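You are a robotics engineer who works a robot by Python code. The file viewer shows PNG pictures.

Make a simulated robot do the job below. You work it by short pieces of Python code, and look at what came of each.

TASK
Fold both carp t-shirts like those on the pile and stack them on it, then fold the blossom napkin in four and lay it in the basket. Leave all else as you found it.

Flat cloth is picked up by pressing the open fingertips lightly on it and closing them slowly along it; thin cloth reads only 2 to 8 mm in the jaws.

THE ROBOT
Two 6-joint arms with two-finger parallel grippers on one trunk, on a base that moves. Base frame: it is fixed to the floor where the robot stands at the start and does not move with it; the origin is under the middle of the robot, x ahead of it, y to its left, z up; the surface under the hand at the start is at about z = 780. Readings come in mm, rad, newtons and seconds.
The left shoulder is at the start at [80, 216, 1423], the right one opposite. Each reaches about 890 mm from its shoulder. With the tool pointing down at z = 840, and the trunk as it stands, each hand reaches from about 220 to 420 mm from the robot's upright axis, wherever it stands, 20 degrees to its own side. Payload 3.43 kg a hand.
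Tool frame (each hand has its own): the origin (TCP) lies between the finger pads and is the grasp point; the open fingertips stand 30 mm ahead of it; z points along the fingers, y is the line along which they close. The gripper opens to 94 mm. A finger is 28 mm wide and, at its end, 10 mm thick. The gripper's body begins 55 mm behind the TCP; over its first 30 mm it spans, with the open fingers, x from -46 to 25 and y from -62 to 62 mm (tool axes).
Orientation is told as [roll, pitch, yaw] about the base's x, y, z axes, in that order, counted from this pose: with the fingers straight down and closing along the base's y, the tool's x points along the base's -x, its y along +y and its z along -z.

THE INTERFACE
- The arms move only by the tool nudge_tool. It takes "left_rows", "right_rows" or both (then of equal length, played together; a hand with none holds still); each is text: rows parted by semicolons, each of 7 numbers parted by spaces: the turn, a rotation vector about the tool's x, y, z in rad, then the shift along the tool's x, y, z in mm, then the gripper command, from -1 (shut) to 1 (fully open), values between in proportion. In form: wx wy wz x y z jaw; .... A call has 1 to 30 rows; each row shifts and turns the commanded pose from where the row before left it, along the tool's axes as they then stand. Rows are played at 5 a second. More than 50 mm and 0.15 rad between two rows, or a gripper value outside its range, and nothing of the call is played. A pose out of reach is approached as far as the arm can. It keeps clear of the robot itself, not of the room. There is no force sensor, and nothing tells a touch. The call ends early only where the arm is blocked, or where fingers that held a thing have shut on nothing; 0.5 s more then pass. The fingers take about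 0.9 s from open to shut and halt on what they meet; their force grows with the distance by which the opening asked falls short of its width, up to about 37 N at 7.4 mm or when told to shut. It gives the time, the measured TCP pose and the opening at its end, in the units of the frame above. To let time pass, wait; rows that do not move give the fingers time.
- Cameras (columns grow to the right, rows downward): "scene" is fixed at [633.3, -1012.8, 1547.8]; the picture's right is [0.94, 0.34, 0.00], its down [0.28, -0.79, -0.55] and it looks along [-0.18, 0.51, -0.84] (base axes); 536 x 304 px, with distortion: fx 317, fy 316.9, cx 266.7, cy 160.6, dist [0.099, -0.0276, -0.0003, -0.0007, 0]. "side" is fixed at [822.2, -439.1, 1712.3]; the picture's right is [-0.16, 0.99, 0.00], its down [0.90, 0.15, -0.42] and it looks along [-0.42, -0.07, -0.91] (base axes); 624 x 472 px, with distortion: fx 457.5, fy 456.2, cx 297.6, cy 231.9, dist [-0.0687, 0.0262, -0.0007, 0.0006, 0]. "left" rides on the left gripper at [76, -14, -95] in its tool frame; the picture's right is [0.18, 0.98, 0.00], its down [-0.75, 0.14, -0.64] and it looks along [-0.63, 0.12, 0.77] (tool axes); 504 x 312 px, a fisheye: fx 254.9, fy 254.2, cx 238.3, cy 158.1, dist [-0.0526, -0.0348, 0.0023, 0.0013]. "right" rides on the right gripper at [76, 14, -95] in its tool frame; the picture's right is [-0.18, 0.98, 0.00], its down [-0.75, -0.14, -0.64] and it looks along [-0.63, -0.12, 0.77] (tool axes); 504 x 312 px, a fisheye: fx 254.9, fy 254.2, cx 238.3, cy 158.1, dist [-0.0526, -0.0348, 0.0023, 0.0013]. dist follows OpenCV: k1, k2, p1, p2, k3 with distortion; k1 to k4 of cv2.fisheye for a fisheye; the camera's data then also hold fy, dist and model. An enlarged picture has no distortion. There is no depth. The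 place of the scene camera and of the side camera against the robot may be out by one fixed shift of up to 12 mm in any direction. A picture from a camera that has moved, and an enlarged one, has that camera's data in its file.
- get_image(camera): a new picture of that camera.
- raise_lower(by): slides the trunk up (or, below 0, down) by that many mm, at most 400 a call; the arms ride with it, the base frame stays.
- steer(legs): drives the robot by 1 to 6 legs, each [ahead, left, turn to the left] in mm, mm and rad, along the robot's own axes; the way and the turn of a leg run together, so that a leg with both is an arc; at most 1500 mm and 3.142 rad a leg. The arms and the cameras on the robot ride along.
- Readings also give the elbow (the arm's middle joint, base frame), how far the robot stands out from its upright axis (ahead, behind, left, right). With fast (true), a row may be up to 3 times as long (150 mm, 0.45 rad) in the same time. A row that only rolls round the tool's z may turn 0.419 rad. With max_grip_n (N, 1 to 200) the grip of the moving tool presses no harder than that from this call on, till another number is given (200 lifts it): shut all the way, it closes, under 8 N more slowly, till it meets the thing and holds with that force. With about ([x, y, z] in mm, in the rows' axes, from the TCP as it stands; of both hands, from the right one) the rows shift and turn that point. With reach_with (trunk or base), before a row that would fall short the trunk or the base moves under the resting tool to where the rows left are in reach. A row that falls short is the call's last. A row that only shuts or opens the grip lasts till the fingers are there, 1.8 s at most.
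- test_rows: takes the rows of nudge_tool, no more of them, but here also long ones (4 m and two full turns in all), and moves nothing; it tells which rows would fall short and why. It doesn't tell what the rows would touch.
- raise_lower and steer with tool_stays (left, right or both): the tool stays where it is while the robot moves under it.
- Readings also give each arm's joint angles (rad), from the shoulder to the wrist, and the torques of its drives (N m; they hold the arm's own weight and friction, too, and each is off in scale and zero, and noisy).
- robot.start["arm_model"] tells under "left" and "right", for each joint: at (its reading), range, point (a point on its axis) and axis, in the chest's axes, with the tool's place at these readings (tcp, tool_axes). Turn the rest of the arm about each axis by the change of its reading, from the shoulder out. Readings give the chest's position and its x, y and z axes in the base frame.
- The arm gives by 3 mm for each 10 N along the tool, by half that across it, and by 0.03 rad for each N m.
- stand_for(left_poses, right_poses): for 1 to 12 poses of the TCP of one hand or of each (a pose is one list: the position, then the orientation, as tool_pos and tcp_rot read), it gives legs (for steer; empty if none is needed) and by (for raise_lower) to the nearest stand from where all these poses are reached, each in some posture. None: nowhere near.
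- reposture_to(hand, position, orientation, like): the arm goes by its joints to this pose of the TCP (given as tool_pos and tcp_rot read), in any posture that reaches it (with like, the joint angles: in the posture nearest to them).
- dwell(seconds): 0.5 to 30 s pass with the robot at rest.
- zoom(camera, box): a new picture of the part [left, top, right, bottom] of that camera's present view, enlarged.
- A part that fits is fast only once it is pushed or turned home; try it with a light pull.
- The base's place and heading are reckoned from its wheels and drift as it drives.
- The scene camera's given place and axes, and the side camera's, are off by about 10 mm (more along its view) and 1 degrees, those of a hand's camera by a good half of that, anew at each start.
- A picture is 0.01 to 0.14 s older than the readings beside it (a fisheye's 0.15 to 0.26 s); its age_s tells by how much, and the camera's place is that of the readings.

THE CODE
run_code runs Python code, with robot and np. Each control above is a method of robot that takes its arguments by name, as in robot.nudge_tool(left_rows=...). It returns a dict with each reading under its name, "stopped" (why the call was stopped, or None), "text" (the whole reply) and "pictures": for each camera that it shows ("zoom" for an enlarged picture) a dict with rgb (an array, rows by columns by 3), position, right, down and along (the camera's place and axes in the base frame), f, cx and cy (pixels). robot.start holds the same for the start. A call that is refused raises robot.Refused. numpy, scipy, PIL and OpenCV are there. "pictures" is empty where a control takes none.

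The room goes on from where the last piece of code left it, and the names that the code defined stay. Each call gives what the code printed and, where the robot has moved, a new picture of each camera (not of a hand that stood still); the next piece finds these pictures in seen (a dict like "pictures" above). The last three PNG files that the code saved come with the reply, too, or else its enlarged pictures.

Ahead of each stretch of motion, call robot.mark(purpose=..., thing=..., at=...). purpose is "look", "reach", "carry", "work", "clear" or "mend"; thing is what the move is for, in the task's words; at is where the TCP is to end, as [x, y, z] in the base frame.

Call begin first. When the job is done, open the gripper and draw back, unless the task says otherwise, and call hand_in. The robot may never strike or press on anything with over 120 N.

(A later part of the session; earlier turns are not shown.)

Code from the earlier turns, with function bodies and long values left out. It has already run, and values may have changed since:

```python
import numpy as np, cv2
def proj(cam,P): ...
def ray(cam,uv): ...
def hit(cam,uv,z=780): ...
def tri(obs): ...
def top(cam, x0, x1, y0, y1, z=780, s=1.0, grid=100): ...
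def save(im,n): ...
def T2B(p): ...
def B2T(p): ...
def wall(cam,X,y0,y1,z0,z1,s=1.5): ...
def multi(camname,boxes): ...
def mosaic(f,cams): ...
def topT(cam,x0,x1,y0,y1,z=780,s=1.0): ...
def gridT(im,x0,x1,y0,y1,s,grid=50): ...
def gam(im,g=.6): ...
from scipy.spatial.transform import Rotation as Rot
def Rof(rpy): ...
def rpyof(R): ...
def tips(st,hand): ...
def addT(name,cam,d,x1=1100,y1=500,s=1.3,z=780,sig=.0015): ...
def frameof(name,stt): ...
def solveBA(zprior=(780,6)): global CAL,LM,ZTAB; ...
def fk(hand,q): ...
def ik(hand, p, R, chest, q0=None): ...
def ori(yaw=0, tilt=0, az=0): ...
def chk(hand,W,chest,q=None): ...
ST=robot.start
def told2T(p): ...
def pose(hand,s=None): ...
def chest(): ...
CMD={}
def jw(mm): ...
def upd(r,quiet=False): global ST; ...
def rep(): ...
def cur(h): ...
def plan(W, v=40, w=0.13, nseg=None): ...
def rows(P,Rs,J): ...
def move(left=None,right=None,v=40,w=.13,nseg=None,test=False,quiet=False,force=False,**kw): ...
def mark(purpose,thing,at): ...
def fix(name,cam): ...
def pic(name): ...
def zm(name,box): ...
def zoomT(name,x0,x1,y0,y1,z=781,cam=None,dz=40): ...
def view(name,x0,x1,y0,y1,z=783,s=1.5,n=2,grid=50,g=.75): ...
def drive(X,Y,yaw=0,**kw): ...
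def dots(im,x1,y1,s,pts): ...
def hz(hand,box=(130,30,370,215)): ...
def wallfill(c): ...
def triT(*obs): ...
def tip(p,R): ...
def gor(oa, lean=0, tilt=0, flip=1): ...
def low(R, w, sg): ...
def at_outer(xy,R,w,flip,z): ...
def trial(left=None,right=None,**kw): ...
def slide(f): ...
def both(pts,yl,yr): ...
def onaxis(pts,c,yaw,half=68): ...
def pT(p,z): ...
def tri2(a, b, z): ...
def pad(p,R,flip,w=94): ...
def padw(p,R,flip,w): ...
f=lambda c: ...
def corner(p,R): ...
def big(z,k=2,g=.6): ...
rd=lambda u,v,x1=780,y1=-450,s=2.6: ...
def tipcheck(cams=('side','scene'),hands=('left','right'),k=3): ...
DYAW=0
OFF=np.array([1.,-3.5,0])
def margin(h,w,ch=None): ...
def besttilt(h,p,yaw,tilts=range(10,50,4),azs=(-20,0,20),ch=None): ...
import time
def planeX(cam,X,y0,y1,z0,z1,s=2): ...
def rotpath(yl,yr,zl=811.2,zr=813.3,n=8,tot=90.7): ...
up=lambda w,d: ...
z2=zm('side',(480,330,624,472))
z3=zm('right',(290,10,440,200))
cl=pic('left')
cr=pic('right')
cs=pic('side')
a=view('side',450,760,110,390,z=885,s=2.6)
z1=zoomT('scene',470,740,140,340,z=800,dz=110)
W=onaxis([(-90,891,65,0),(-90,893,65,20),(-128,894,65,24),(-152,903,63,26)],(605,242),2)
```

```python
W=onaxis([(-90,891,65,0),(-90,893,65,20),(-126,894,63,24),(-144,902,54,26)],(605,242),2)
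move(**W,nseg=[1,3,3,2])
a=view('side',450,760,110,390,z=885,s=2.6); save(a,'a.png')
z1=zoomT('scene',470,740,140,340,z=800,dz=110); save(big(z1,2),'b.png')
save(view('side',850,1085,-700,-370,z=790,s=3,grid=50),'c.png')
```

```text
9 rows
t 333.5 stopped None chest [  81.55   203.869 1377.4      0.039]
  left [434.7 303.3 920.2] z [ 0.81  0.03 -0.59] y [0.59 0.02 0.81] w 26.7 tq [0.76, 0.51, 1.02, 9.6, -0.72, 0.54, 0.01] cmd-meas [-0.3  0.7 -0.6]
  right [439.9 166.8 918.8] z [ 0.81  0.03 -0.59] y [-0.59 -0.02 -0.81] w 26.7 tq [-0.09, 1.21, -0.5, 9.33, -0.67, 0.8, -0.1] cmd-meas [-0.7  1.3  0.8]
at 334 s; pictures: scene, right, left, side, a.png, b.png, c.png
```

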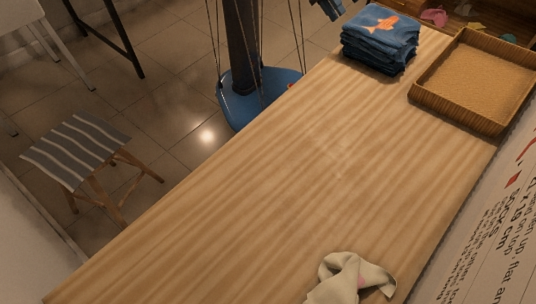

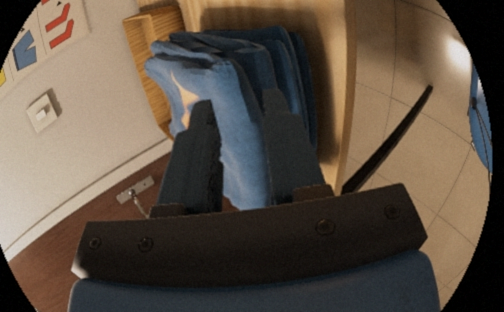

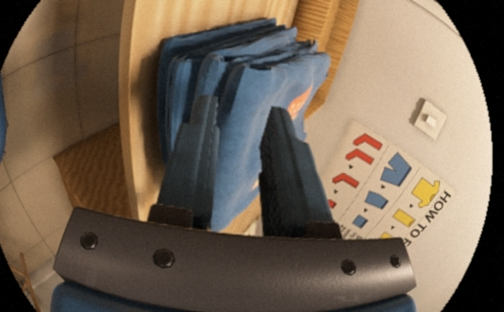

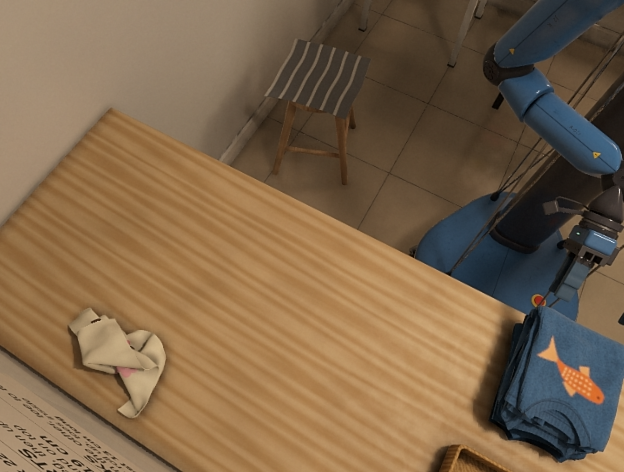

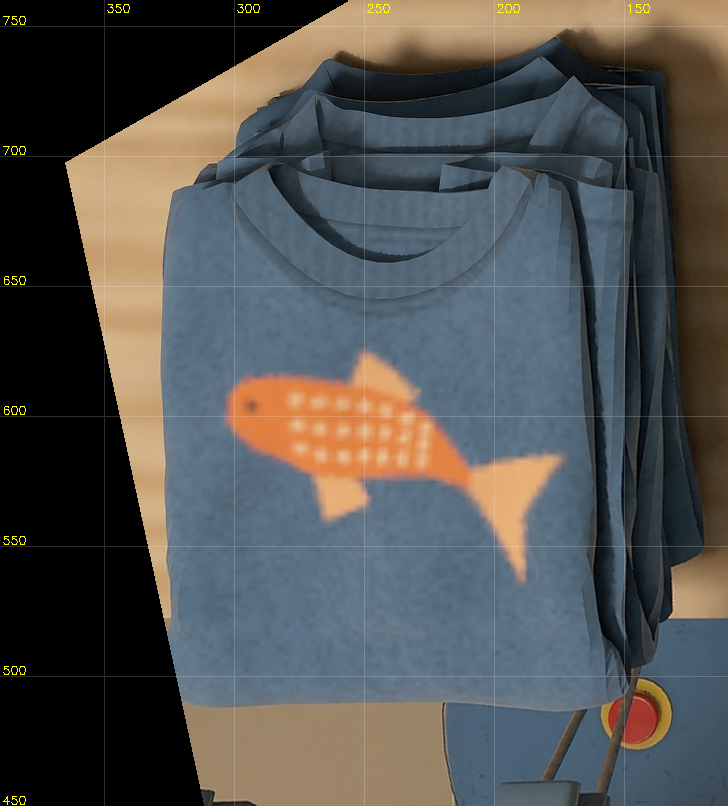

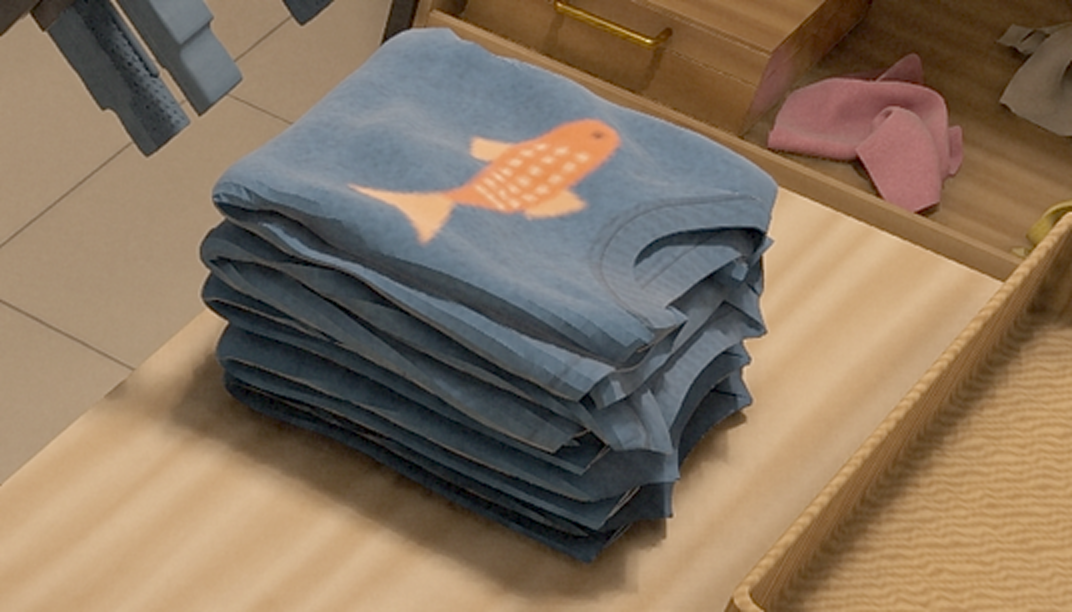

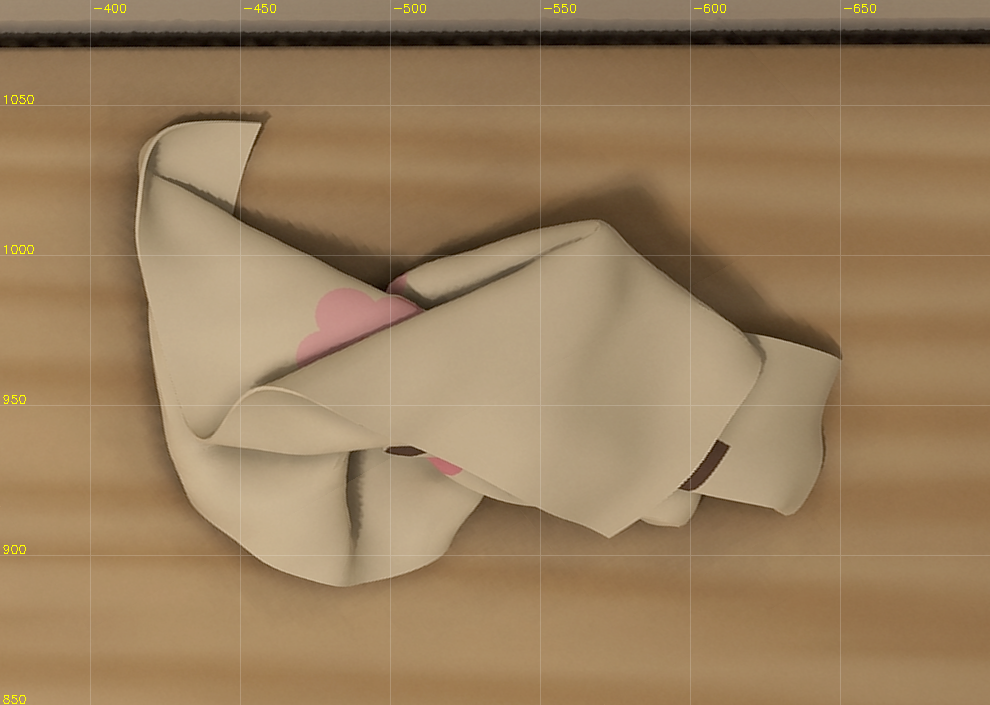

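```python
print(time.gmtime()[3:5])
n1=zoomT('scene',880,1050,-655,-405,dz=50); save(big(n1,2.4,.8),'a.png')
n2=zoomT('side',880,1050,-655,-405,dz=30); save(big(n2,2,.8),'b.png')
save(view('scene',850,1085,-700,-370,z=790,s=3,grid=50),'c.png')
```

```text
(7, 3)
at 334 s; pictures: a.png, b.png, c.png
```

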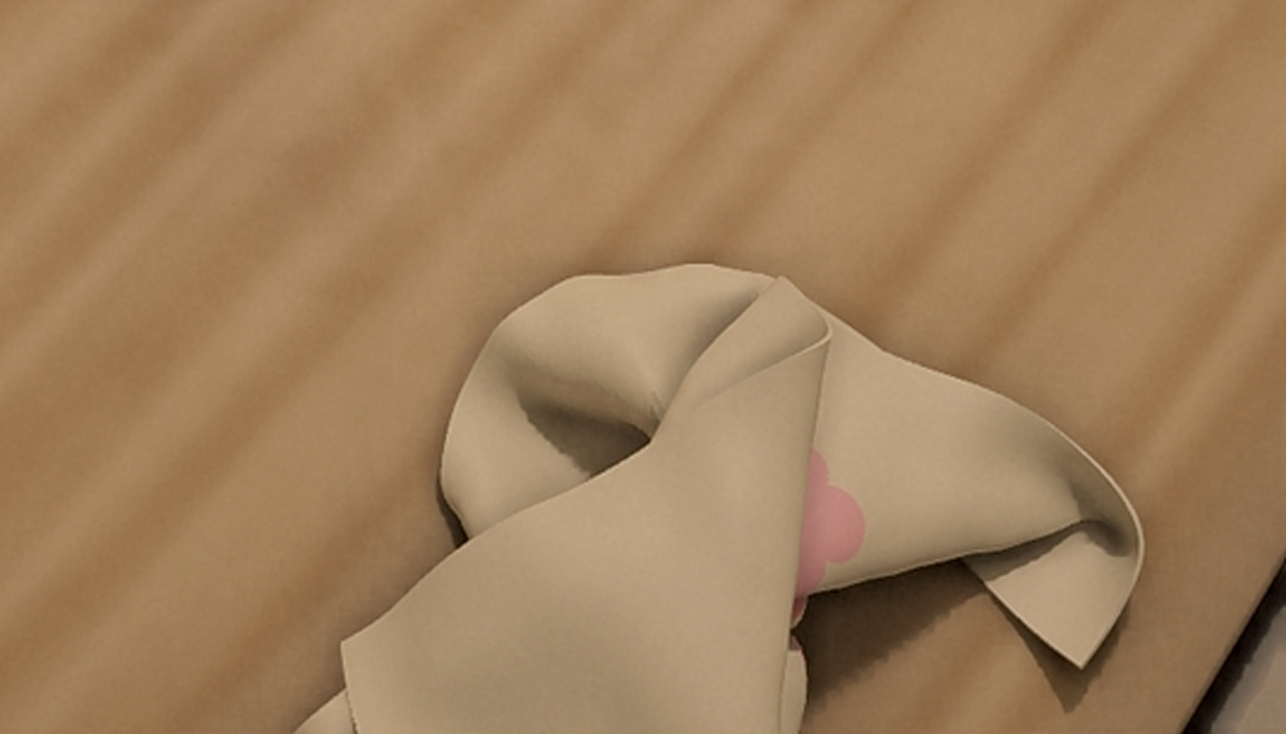

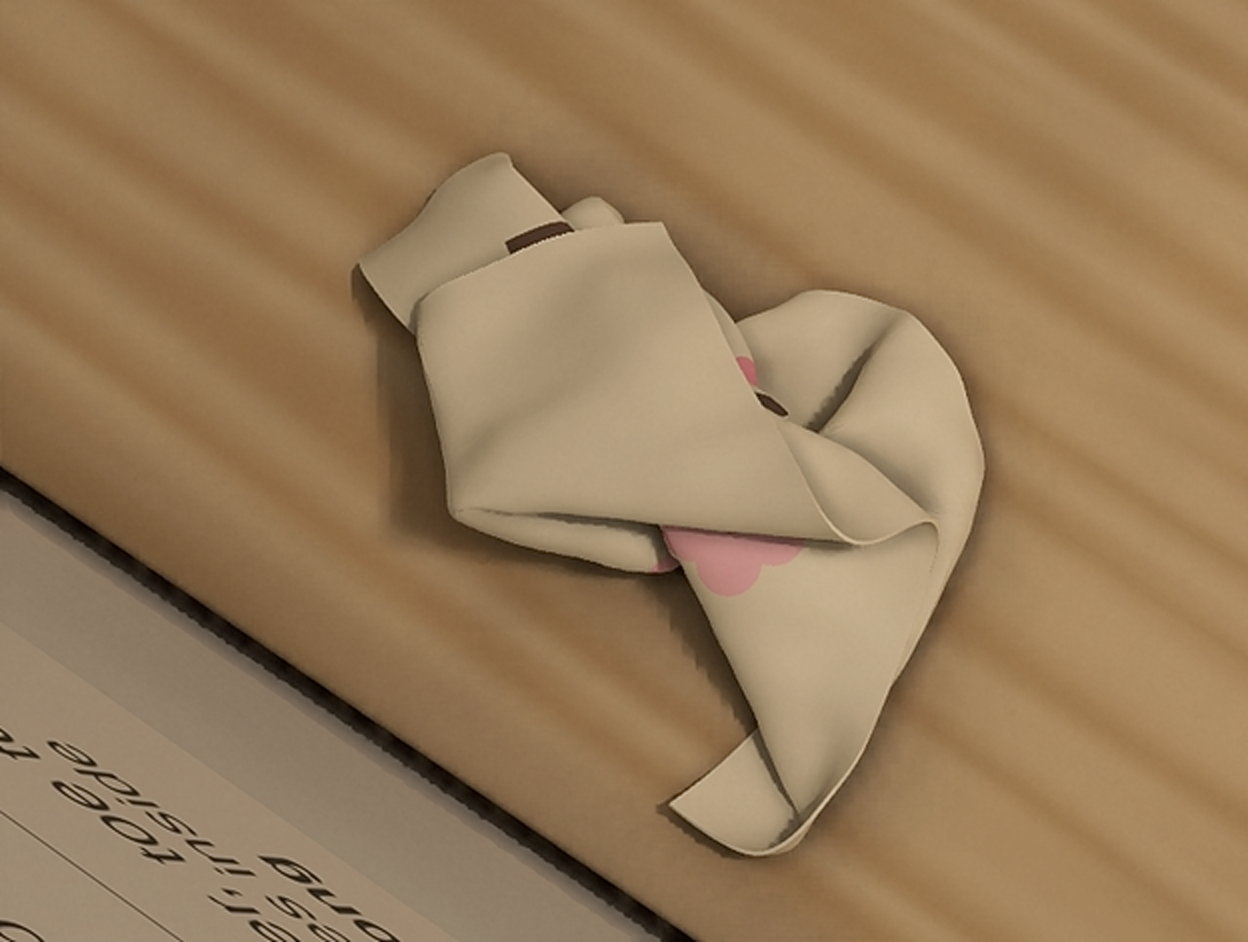

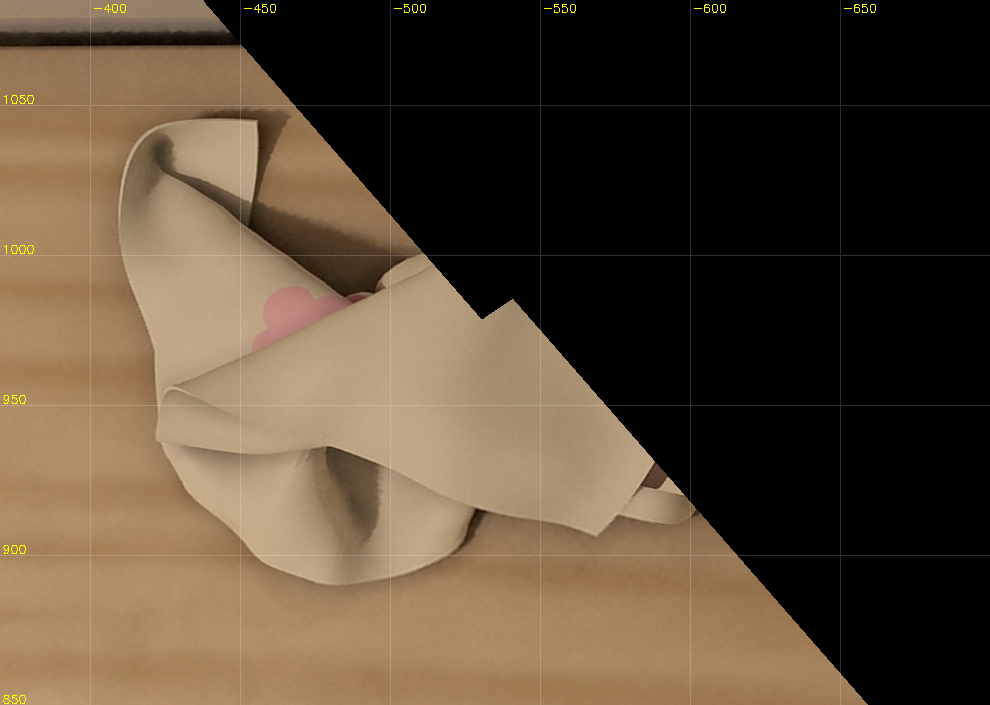

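```python
print('A',triT((n1,np.array([1083,667])/2.4),(n2,np.array([671,805])/2)))
print('B',triT((n1,np.array([342,642])/2.4),(n2,np.array([662,224])/2)))
print('peak',triT((n1,np.array([828,340])/2.4),(n2,np.array([852,543])/2)))
print('kink',triT((n1,np.array([781,278])/2.4),(n2,np.array([932,521])/2)))
print('Acurl',triT((n1,np.array([1088,520])/2.4),(n2,np.array([798,818])/2)))
print({k:v for k,v in ST.items() if 'stand' in k or 'out' in k or 'ahead' in k}); print([k for k in ST.keys()])
save(view('side',-500,600,-900,600,z=0,s=.7,n=2,grid=100,g=.55),'a.png')
save(view('scene',-500,600,-900,600,z=0,s=.7,n=2,grid=100,g=.55),'b.png')
```

```text
A (array([1044.4, -455.5,  791.4]), [0.7, 0.7])
B (array([ 906.8, -569.5,  795.7]), [0.4, 0.4])
peak (array([ 955.2, -442.8,  826.9]), [0.5, 0.5])
kink (array([ 938.2, -431. ,  811.2]), [0.4, 0.4])
Acurl (array([1029. , -421.9,  785.2]), [0.6, 0.6])
{'stands out': [400.0, 380.0, 400.0, 390.0], "left joints allow a turn about the tool's z of": [2.443, -3.491], "right joints allow a turn about the tool's z of": [3.491, -2.443]}
['stopped', 'text', 'time_s', 'left_tool_pos', 'left_tcp_rot', 'left_gripper_width', 'left_joint angles', 'left_joint torques', 'left_elbow', 'right_tool_pos', 'right_tcp_rot', 'right_gripper_width', 'right_joint angles', 'right_joint torques', 'right_elbow', 'trunk travel left (down, up)', 'robot x, y, heading', 'stands out', 'chest position', 'chest axes', 'pictures', 'arm_model', "left joints allow a turn about the tool's z of", "right joints allow a turn about the tool's z of"]
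at 334 s; pictures: a.png, b.png
```

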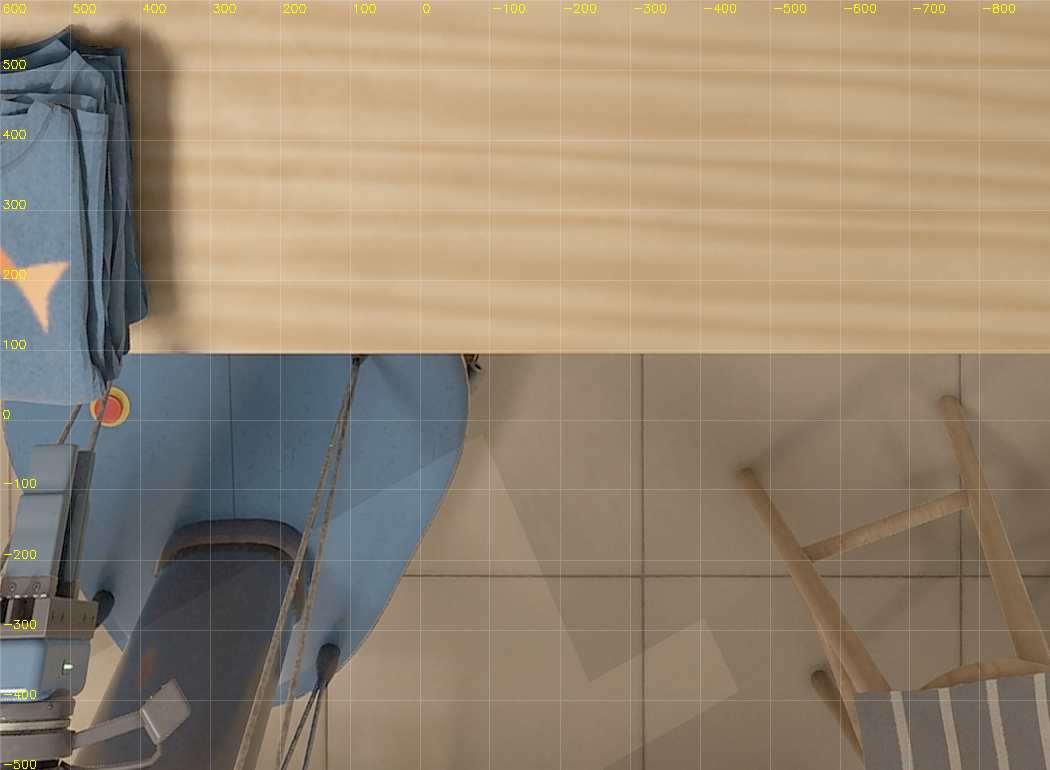

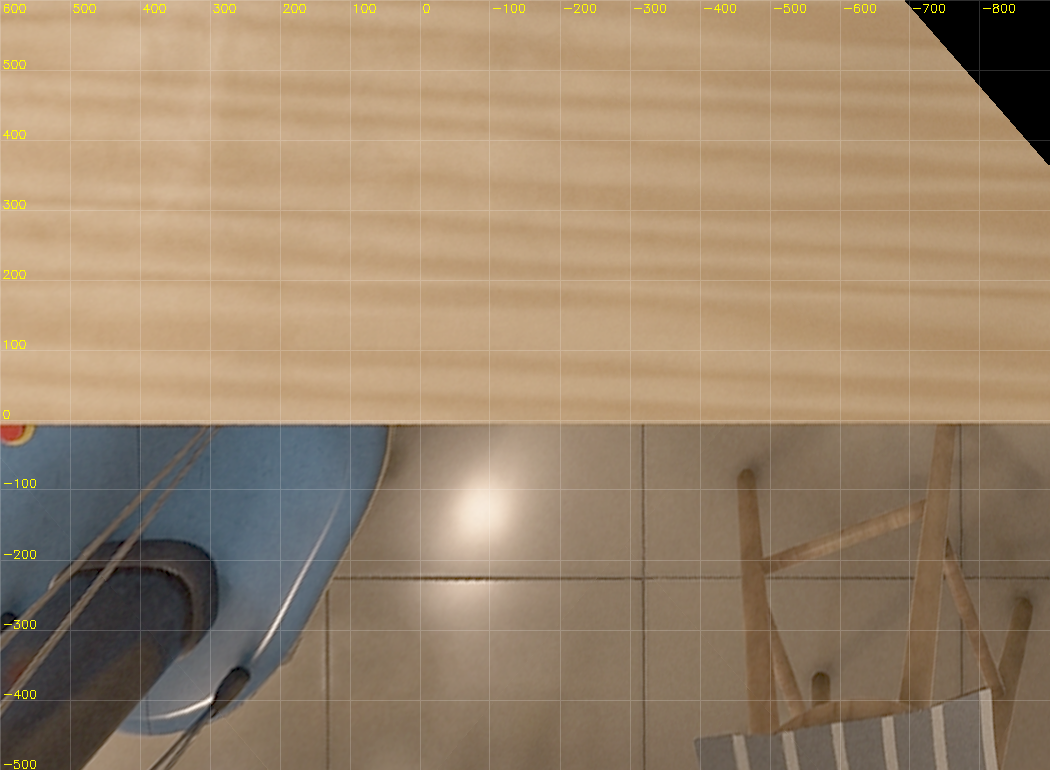

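```python
print(tri2((-325,130),(-358,250),0)); print(ST['trunk travel left (down, up)'])
a=view('side',-400,700,-500,600,z=165,s=.6,n=2,grid=100,g=.55)
b=view('right',-400,700,-500,600,z=165,s=.6,n=0,grid=100,g=.55)
c=view('left',-400,700,-500,600,z=165,s=.6,n=0,grid=100,g=.55)
save(np.hstack([a,b]),'a.png'); save(c,'b.png')
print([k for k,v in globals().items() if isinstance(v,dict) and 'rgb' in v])
```

```text
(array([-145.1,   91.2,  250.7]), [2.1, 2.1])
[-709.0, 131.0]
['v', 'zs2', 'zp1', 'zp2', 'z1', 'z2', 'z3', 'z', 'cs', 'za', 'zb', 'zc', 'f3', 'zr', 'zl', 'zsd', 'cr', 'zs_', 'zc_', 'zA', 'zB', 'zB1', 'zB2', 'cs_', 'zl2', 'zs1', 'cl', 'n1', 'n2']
at 334 s; pictures: a.png, b.png
```

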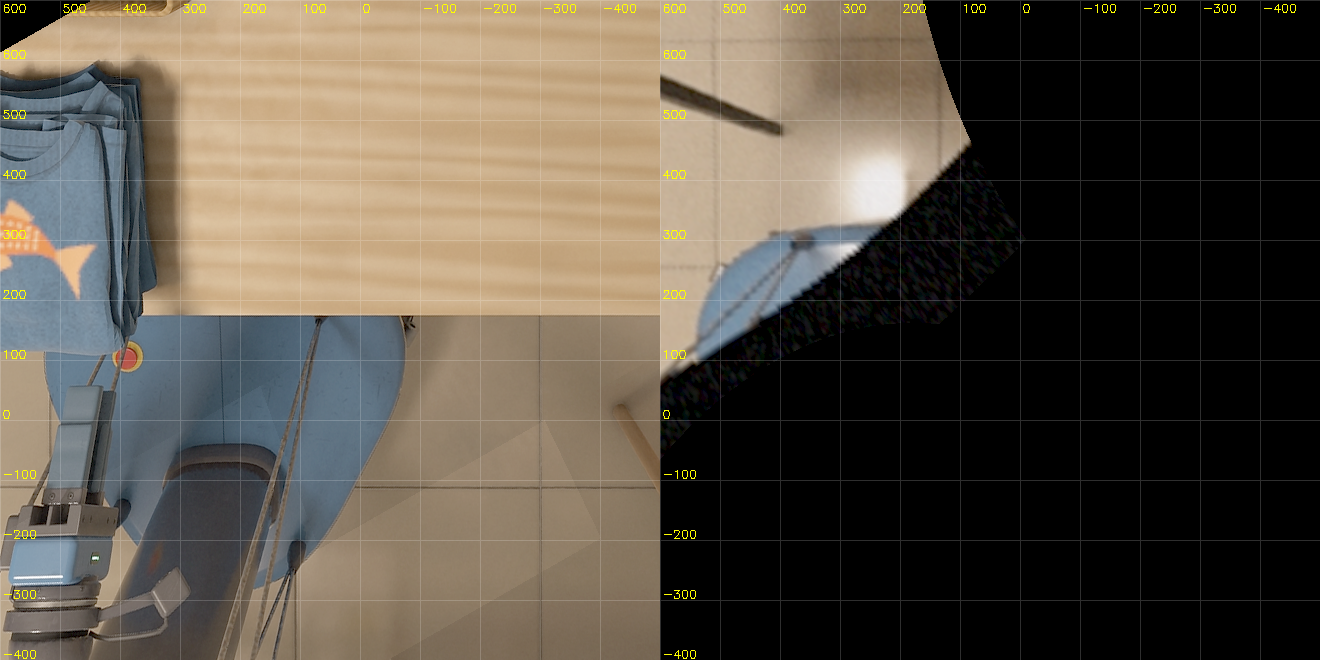

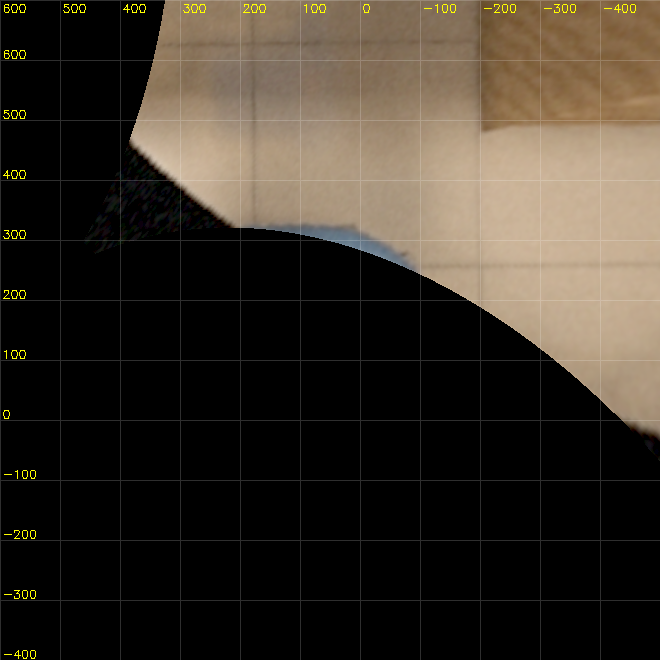

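```python
def tonow(w,cf):
    c=chest(); Rz=Rot.from_euler('z',c[3]-cf[3]).as_matrix()
    return (Rz@(np.array(w[0],float)-np.array(cf[:3]))+np.array(c[:3]),Rz@w[1])+tuple(w[2:])
B0=[190,-242,1150,np.radians(-34)]
for cz in (1190,1150,1120):
    c=list(B0);c[2]=cz
    print(cz,'A',[(t,round(margin('left',tip((1038.5,-450,781+14*np.sin(np.radians(t))),ori(-45,t,-38)),c)[0],2)) for t in (18,21,24,27,30)],
      'B',[(t,round(margin('right',tip((914,-569,794),ori(98,t,4)),c)[0],2)) for t in (30,35,40,50)])
WA=tip((1012,-430,862),ori(-45,24,-38))+(44,); WB=tip((872,-570,850),ori(98,40,4))+(32,)
for h,w in(('left',WA),('right',WB)):
    print(tonow(w,B0)[0].round(),margin(h,w,B0)[0])
    chk(h,[w],B0,ST[h+'_joint angles'])
# sweep of the left fingertip along the drive
c=chest(); th=B0[3]-c[3]; d=Rot.from_euler('z',-c[3]).apply([B0[0]-c[0],B0[1]-c[1],0])[:2]
V=lambda th:np.array([[np.sin(th),-(1-np.cos(th))],[1-np.cos(th),np.sin(th)]])/th
aa=np.linalg.solve(V(th),d); q=Rot.from_euler('z',-B0[3]).apply(np.array([1012,-430,0])-[B0[0],B0[1],0])
for f in (.01,.25,.5,.75,1):
    p=np.array(c[:2])+Rot.from_euler('z',c[3]).apply([*(V(th*f)@aa*f),0])[:2]; hd=c[3]+th*f
    print(p.round(),round(np.degrees(hd)),(p+Rot.from_euler('z',hd).apply(q)[:2]).round(),'shelf',round(np.dot([490-p[0],-327-p[1]],[np.cos(hd),np.sin(hd)])-246))
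```

```text
1190 A [(18, np.float64(-0.1)), (21, np.float64(-0.03)), (24, np.float64(0.45)), (27, np.float64(0.6)), (30, np.float64(0.71))] B [(30, np.float64(-0.11)), (35, np.float64(-0.01)), (40, np.float64(0.53)), (50, np.float64(0.74))]
1150 A [(18, np.float64(-0.03)), (21, np.float64(0.45)), (24, np.float64(0.62)), (27, np.float64(0.72)), (30, np.float64(0.74))] B [(30, np.float64(-0.03)), (35, np.float64(0.53)), (40, np.float64(0.69)), (50, np.float64(0.88))]
1120 A [(18, np.float64(0.3)), (21, np.float64(0.56)), (24, np.float64(0.64)), (27, np.float64(0.64)), (30, np.float64(0.66))] B [(30, np.float64(0.35)), (35, np.float64(0.63)), (40, np.float64(0.77)), (50, np.float64(0.95))]
[ 843.  539. 1117.] 0.39241568340733957
left [1002. -422.  889.] err 0.0 [ 0.15  0.95  1.07  0.09 -1.61 -0.32] elbow [ 664. -243.  971.]
[ 811.  330. 1100.] 0.6887171441975402
right [ 853. -571.  873.] err 0.0 [-0.4   0.83  1.17  0.17 -1.32 -1.89] elbow [ 422. -522.  933.]
[ 84. 200.] 2 [860. 529.] shelf 142
[135. 100.] -7 [952. 309.] shelf 157
[171. -10.] -16 [1011.   67.] shelf 147
[ 190. -125.] -25 [1031. -182.] shelf 111
[ 190. -242.] -34 [1012. -430.] shelf 50
at 334 s; pictures: none, as the robot has not moved
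```

```python
mark('reach','blossom napkin',(1028,-442,814))
move(left=[tip((468,310,950),ori(-88,48,2))+(34,),tip((560,335,1030),ori(-70,40,0))+(44,)],right=[tip((474,168,950),ori(92,48,2))+(30,),tip((560,150,1030),ori(100,42,8))+(32,)],v=40)
drive(190,-242,np.radians(-34))
save(tipcheck(),'a.png')
```

```text
6 rows
t 335.9 stopped None chest [  81.55   203.869 1377.5      0.039]
  left [ 541.9  333.7 1052.6] z [ 0.64 -0.   -0.77] y [0.72 0.34 0.6 ] w 44.3 tq [0.74, 5.87, 0.92, 8.33, -0.17, 0.79, -0.01] cmd-meas [-1.2  1.3  0.4]
  right [ 540.7  146.  1051.1] z [ 0.66  0.09 -0.74] y [-0.73 -0.14 -0.67] w 30.7 tq [-0.42, 6.05, -0.49, 8.28, -0.26, 1.19, -0.01] cmd-meas [-0.5  1.2  1.2]
t 339.2 stopped None chest [ 192.526 -241.399 1377.4     -0.577]
  left [ 643.1 -401.2 1052. ] z [ 0.53 -0.37 -0.77] y [ 0.79 -0.13  0.6 ] w 44.3 tq [0.65, 6.05, 1.14, 8.33, -0.27, 0.67, 0.0] 
  right [ 533.8 -553.3 1050.6] z [ 0.59 -0.3  -0.75] y [-0.68  0.31 -0.67] w 30.7 tq [-0.4, 5.8, -0.53, 8.38, -0.16, 1.24, -0.12]
at 339 s; pictures: scene, right, left, side, a.png
```

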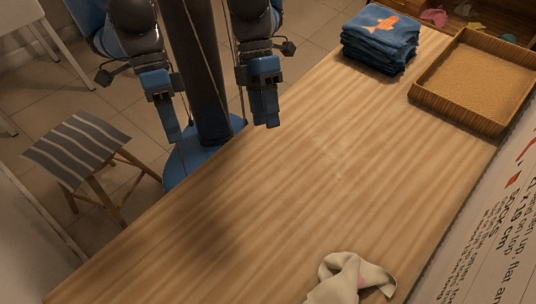

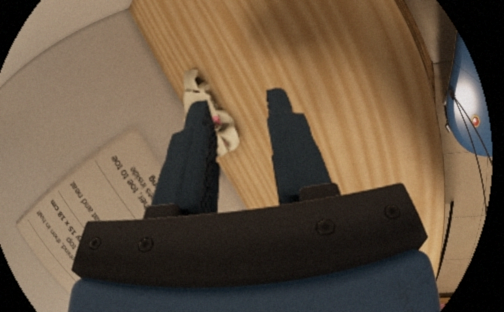

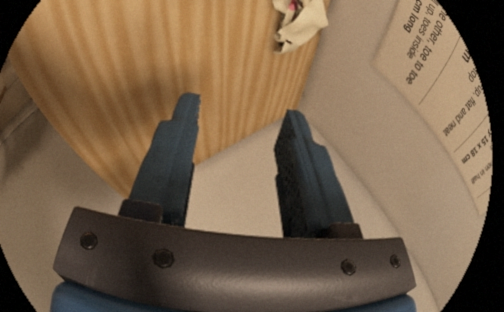

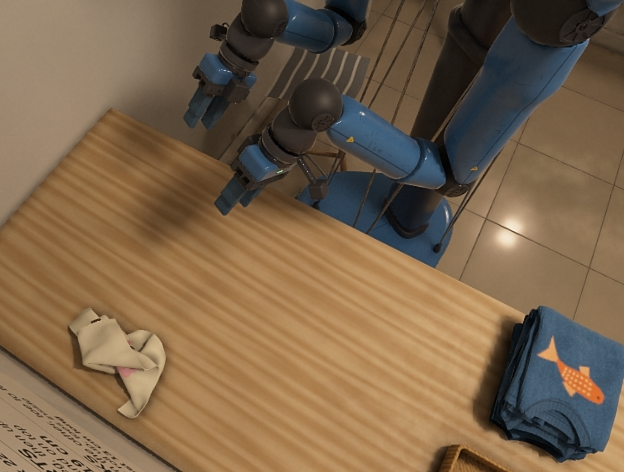

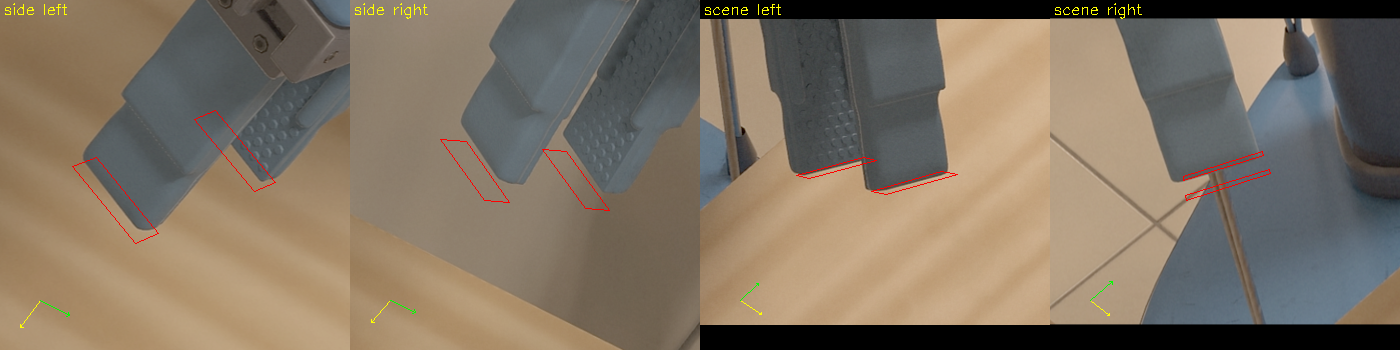

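```python
dz=207
WA=tip((1010,-428,866+dz),ori(-45,25,-38))+(44,); WB=tip((870,-570,854+dz),ori(98,42,4))+(32,)
move(left=[WA],right=[WB],v=42)
r=robot.raise_lower(by=-dz);CMD.clear();upd(r)
save(tipcheck(),'a.png')
save(np.hstack([hz('left',(100,10,400,240)),hz('right',(100,10,400,240))]),'c.png')
```

```text
9 rows
t 342.1 stopped None chest [ 192.818 -239.586 1377.5     -0.576]
  left [1000.3 -419.5 1099.8] z [ 0.33 -0.27 -0.91] y [0.7  0.71 0.05] w 44.3 tq [0.59, 17.34, 0.97, 9.49, 0.13, 0.47, -0.05] cmd-meas [-0.3 -0.7  0.4]
  right [ 849.8 -569.7 1083.7] z [ 0.67  0.04 -0.74] y [-0.73 -0.12 -0.67] w 30.7 tq [-0.15, 17.74, -0.47, 9.54, 0.05, 1.18, -0.05] cmd-meas [ 0.1 -1.7 -0.4]
t 345.3 stopped None chest [ 192.339 -239.443 1171.2     -0.577]
  left [1000.2 -419.7  894. ] z [ 0.33 -0.27 -0.9 ] y [0.7  0.71 0.05] w 44.3 tq [0.61, 17.05, 0.85, 8.81, 0.1, 0.61, 0.0] 
  right [ 849.8 -570.4  876.9] z [ 0.67  0.04 -0.74] y [-0.73 -0.12 -0.67] w 30.7 tq [-0.07, 17.78, -0.57, 9.37, 0.06, 1.33, -0.09] 
at 345 s; pictures: scene, right, left, side, a.png, c.png
```

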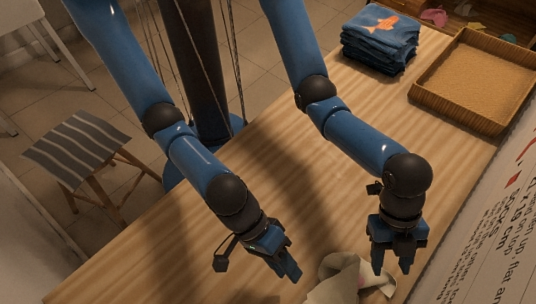

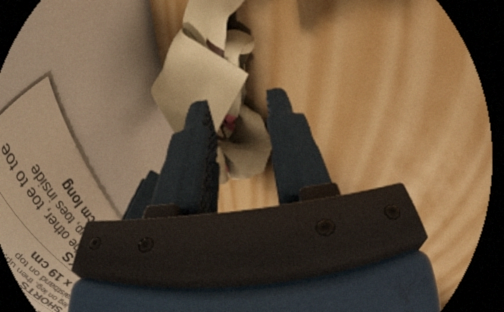

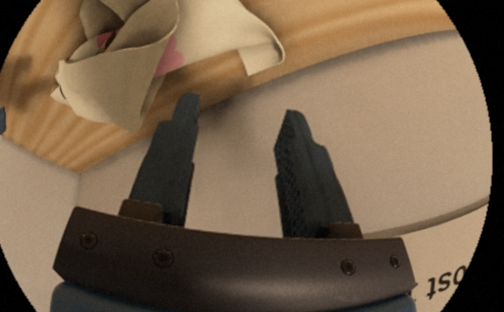

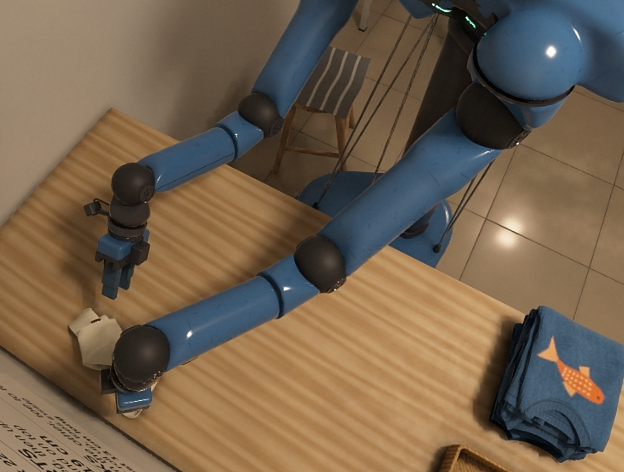

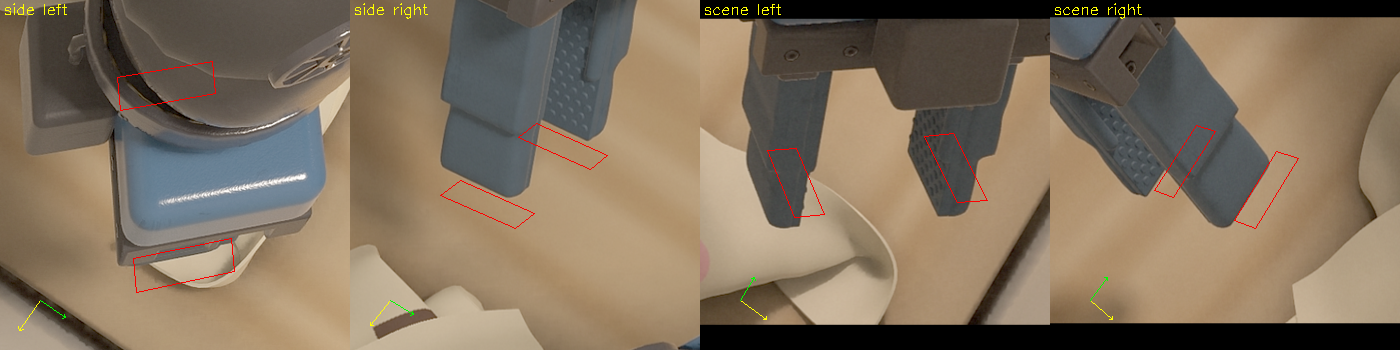

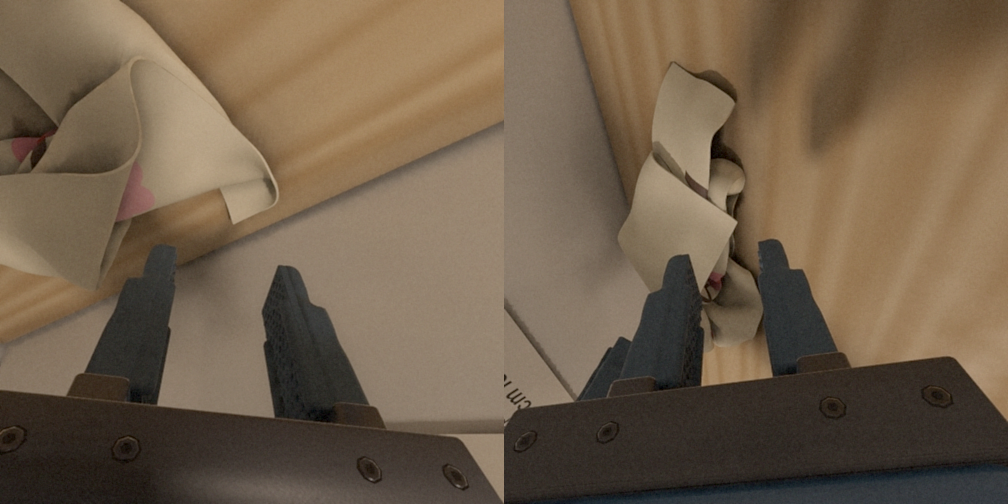

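```python
print(OFF,DYAW)
obs=[((662,-412),(-2.3,-.8)),((551,-562),(-7.3,.3)),((870,-570),(-8,-6.5)),((1010,-428),(-3,-9))]
A_=[];b_=[]
for (x,y),(dx,dy) in obs: A_+=[[1,0,-y],[0,1,x]]; b_+=[dx,dy]
s_=np.linalg.lstsq(np.array(A_,float),np.array(b_),rcond=None)[0]; print(s_,np.degrees(s_[2]),(np.array(A_)@s_-b_).round(1))
zl=zm('left',(210,20,310,100)); save(big(zl,1.6,.8),'a.png')
zr=zm('right',(170,20,280,130)); save(big(zr,1.6,.7),'b.png')
```

```text
[ 1.  -3.5  0. ] 0
[ 6.377 14.079 -0.023] -1.3395978430706244 [-1.  -0.6  0.5  0.9  1.   0.2 -0.6 -0.5]
at 345 s; pictures: a.png, b.png
```

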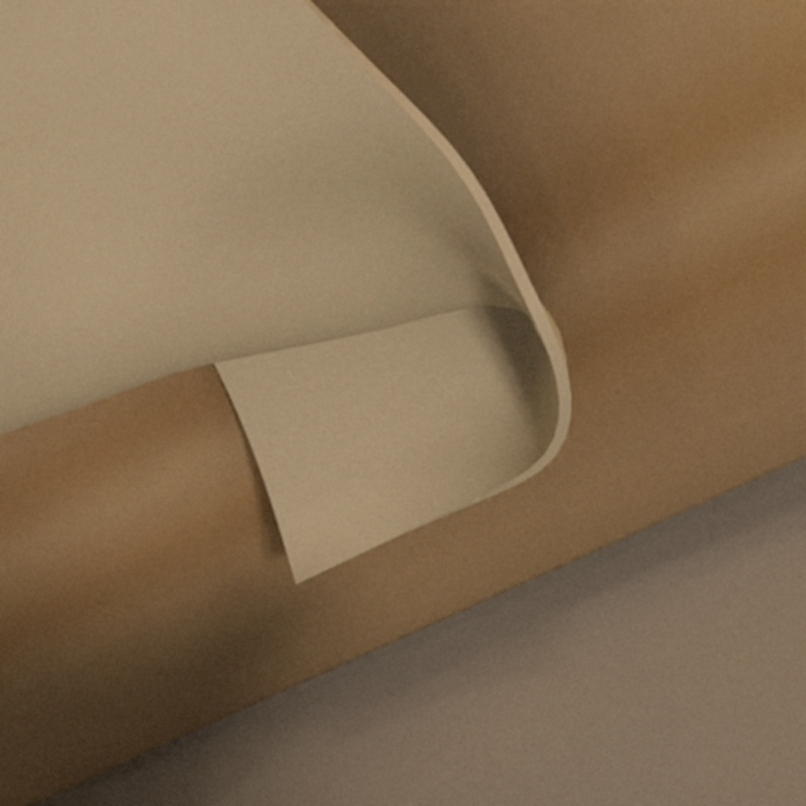

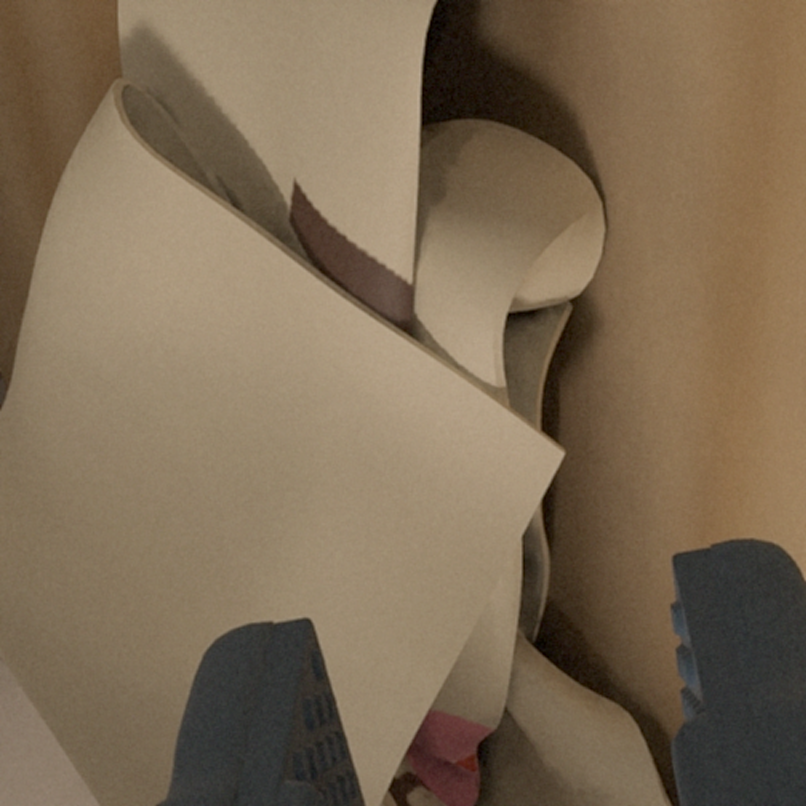

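```python
c=chest(); OFF=OFF+np.array([s_[0]-s_[2]*c[1],s_[1]+s_[2]*c[0],0]); DYAW=DYAW+s_[2]; CMD.clear(); print(OFF,np.degrees(DYAW)); rep()
zl=zm('left',(210,20,310,100)); zr=zm('right',(170,20,280,130))
print('A',triT((n1,np.array([1083,667])/2.4),(n2,np.array([671,805])/2),(zl,np.array([296,583])/1.6)), proj(zl,T2B(np.array([1044.4,-455.5,791.4])))*1.6)
print('B',triT((n1,np.array([342,642])/2.4),(n2,np.array([662,224])/2),(zr,np.array([565,454])/1.6)), proj(zr,T2B(np.array([906.8,-569.5,795.7])))*1.6)
print('loop',triT((n2,np.array([420,312])/2),(zr,np.array([117,90])/1.6)))
print('knob',triT((n2,np.array([594,198])/2),(zr,np.array([590,200])/1.6)))
save(view('right',860,980,-630,-510,z=783,s=6,n=1,grid=10),'a.png')
save(view('left',990,1080,-490,-400,z=784,s=7,n=1,grid=10),'b.png')
save(tipcheck(),'c.png')
```

```text
[1.778 6.082 0.   ] -1.3395978430706244
t 345.3 stopped None chest [ 193.118 -229.861 1171.2     -0.6  ]
  left [ 996.5 -428.9  894. ] z [ 0.33 -0.27 -0.9 ] y [0.72 0.7  0.05] w 44.3 tq [0.61, 17.05, 0.85, 8.81, 0.1, 0.61, 0.0] 
  right [ 842.7 -576.1  876.9] z [ 0.67  0.03 -0.74] y [-0.74 -0.1  -0.67] w 30.7 tq [-0.07, 17.78, -0.57, 9.37, 0.06, 1.33, -0.09] 
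A (array([1044. , -456.2,  793.1]), [0.9, 1.3, 1.2]) [312.487 567.344]
B (array([ 907. , -569.3,  796.5]), [0.4, 0.5, 0.2]) [571.239 450.606]
loop (array([ 966.4, -609.8,  811.7]), [0.2, 0.2])
knob (array([ 910. , -597.8,  787.2]), [0.9, 0.9])
at 345 s; pictures: a.png, b.png, c.png
```

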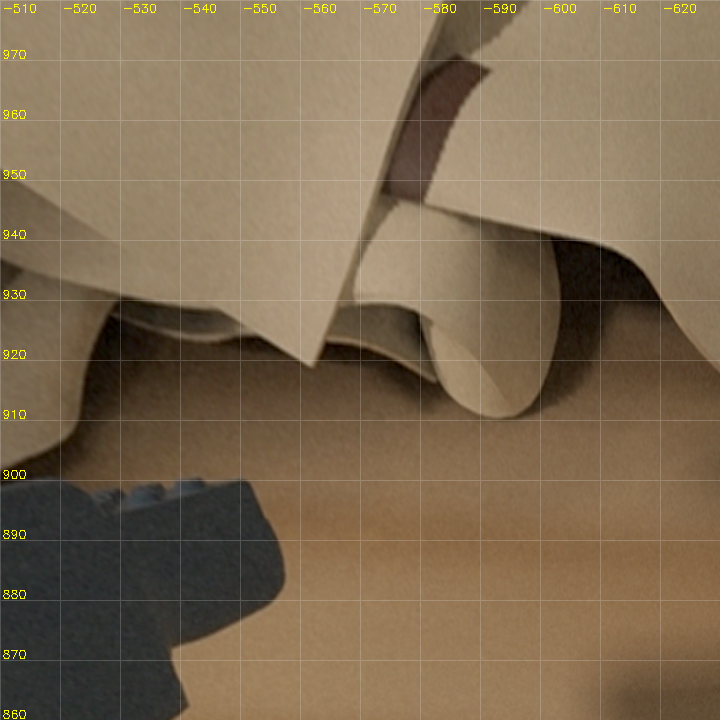

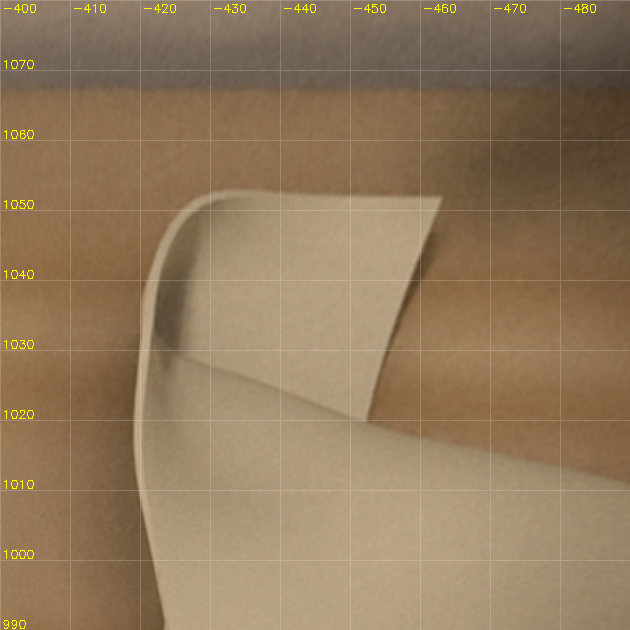

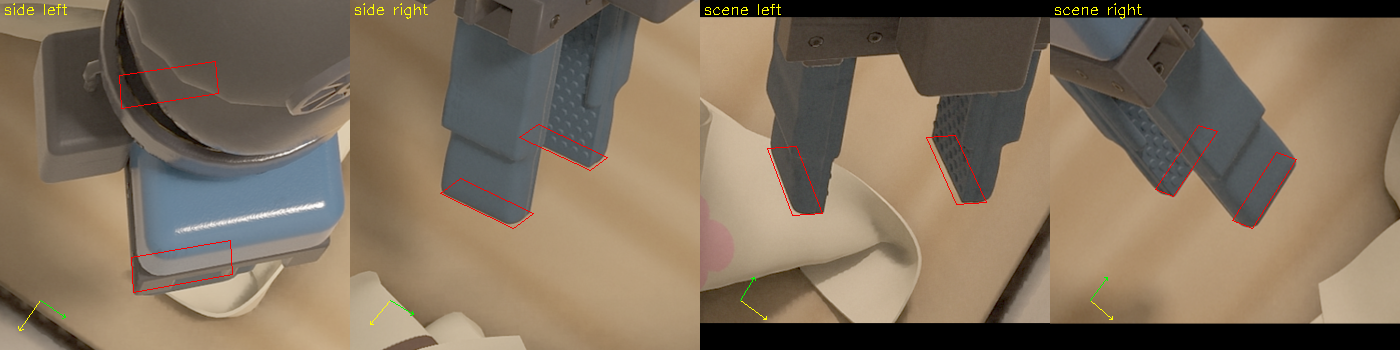

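```python
RA=ori(-12,26,-4); RB=ori(100,50,10)
pa=at_outer((1028.5,-457),RA,22,-1,780); print(pa,margin('left',(pa,RA))[0])
move(left=[(pa+[0,1,36],RA,22),(pa+[2.5,0,12],RA,22),(pa,RA,22)],right=[padw((884,-570,803),RB,1,30),padw((901,-567,791.5),RB,1,30),padw((917,-564.5,791),RB,1,30)],v=[24,12,8])
save(np.hstack([hz('left',(160,40,320,170)),hz('right',(160,30,320,160))]),'c.png')
z1=zoomT('scene',880,1060,-590,-405,dz=50); save(big(z1,2.4,.7),'a.png')
```

```text
[1029.808 -448.125  814.2  ] 0.41124069025876087
11 rows
t 348.6 stopped None chest [ 193.118 -229.861 1171.1     -0.6  ]
  left [1030.4 -447.7  814.9] z [ 0.44 -0.03 -0.9 ] y [0.19 0.98 0.06] w 22.0 tq [-0.38, 16.69, 1.18, 7.78, 0.1, 0.24, 0.0] cmd-meas [-0.6 -0.4 -0.7]
  right [ 902.5 -567.   821.7] z [ 0.75  0.13 -0.65] y [-0.64 -0.11 -0.76] w 30.7 tq [0.25, 19.24, -0.7, 10.29, 0.12, 1.13, -0.03] cmd-meas [1.4 0.2 0.1]
at 349 s; pictures: scene, right, left, side, c.png, a.png
```

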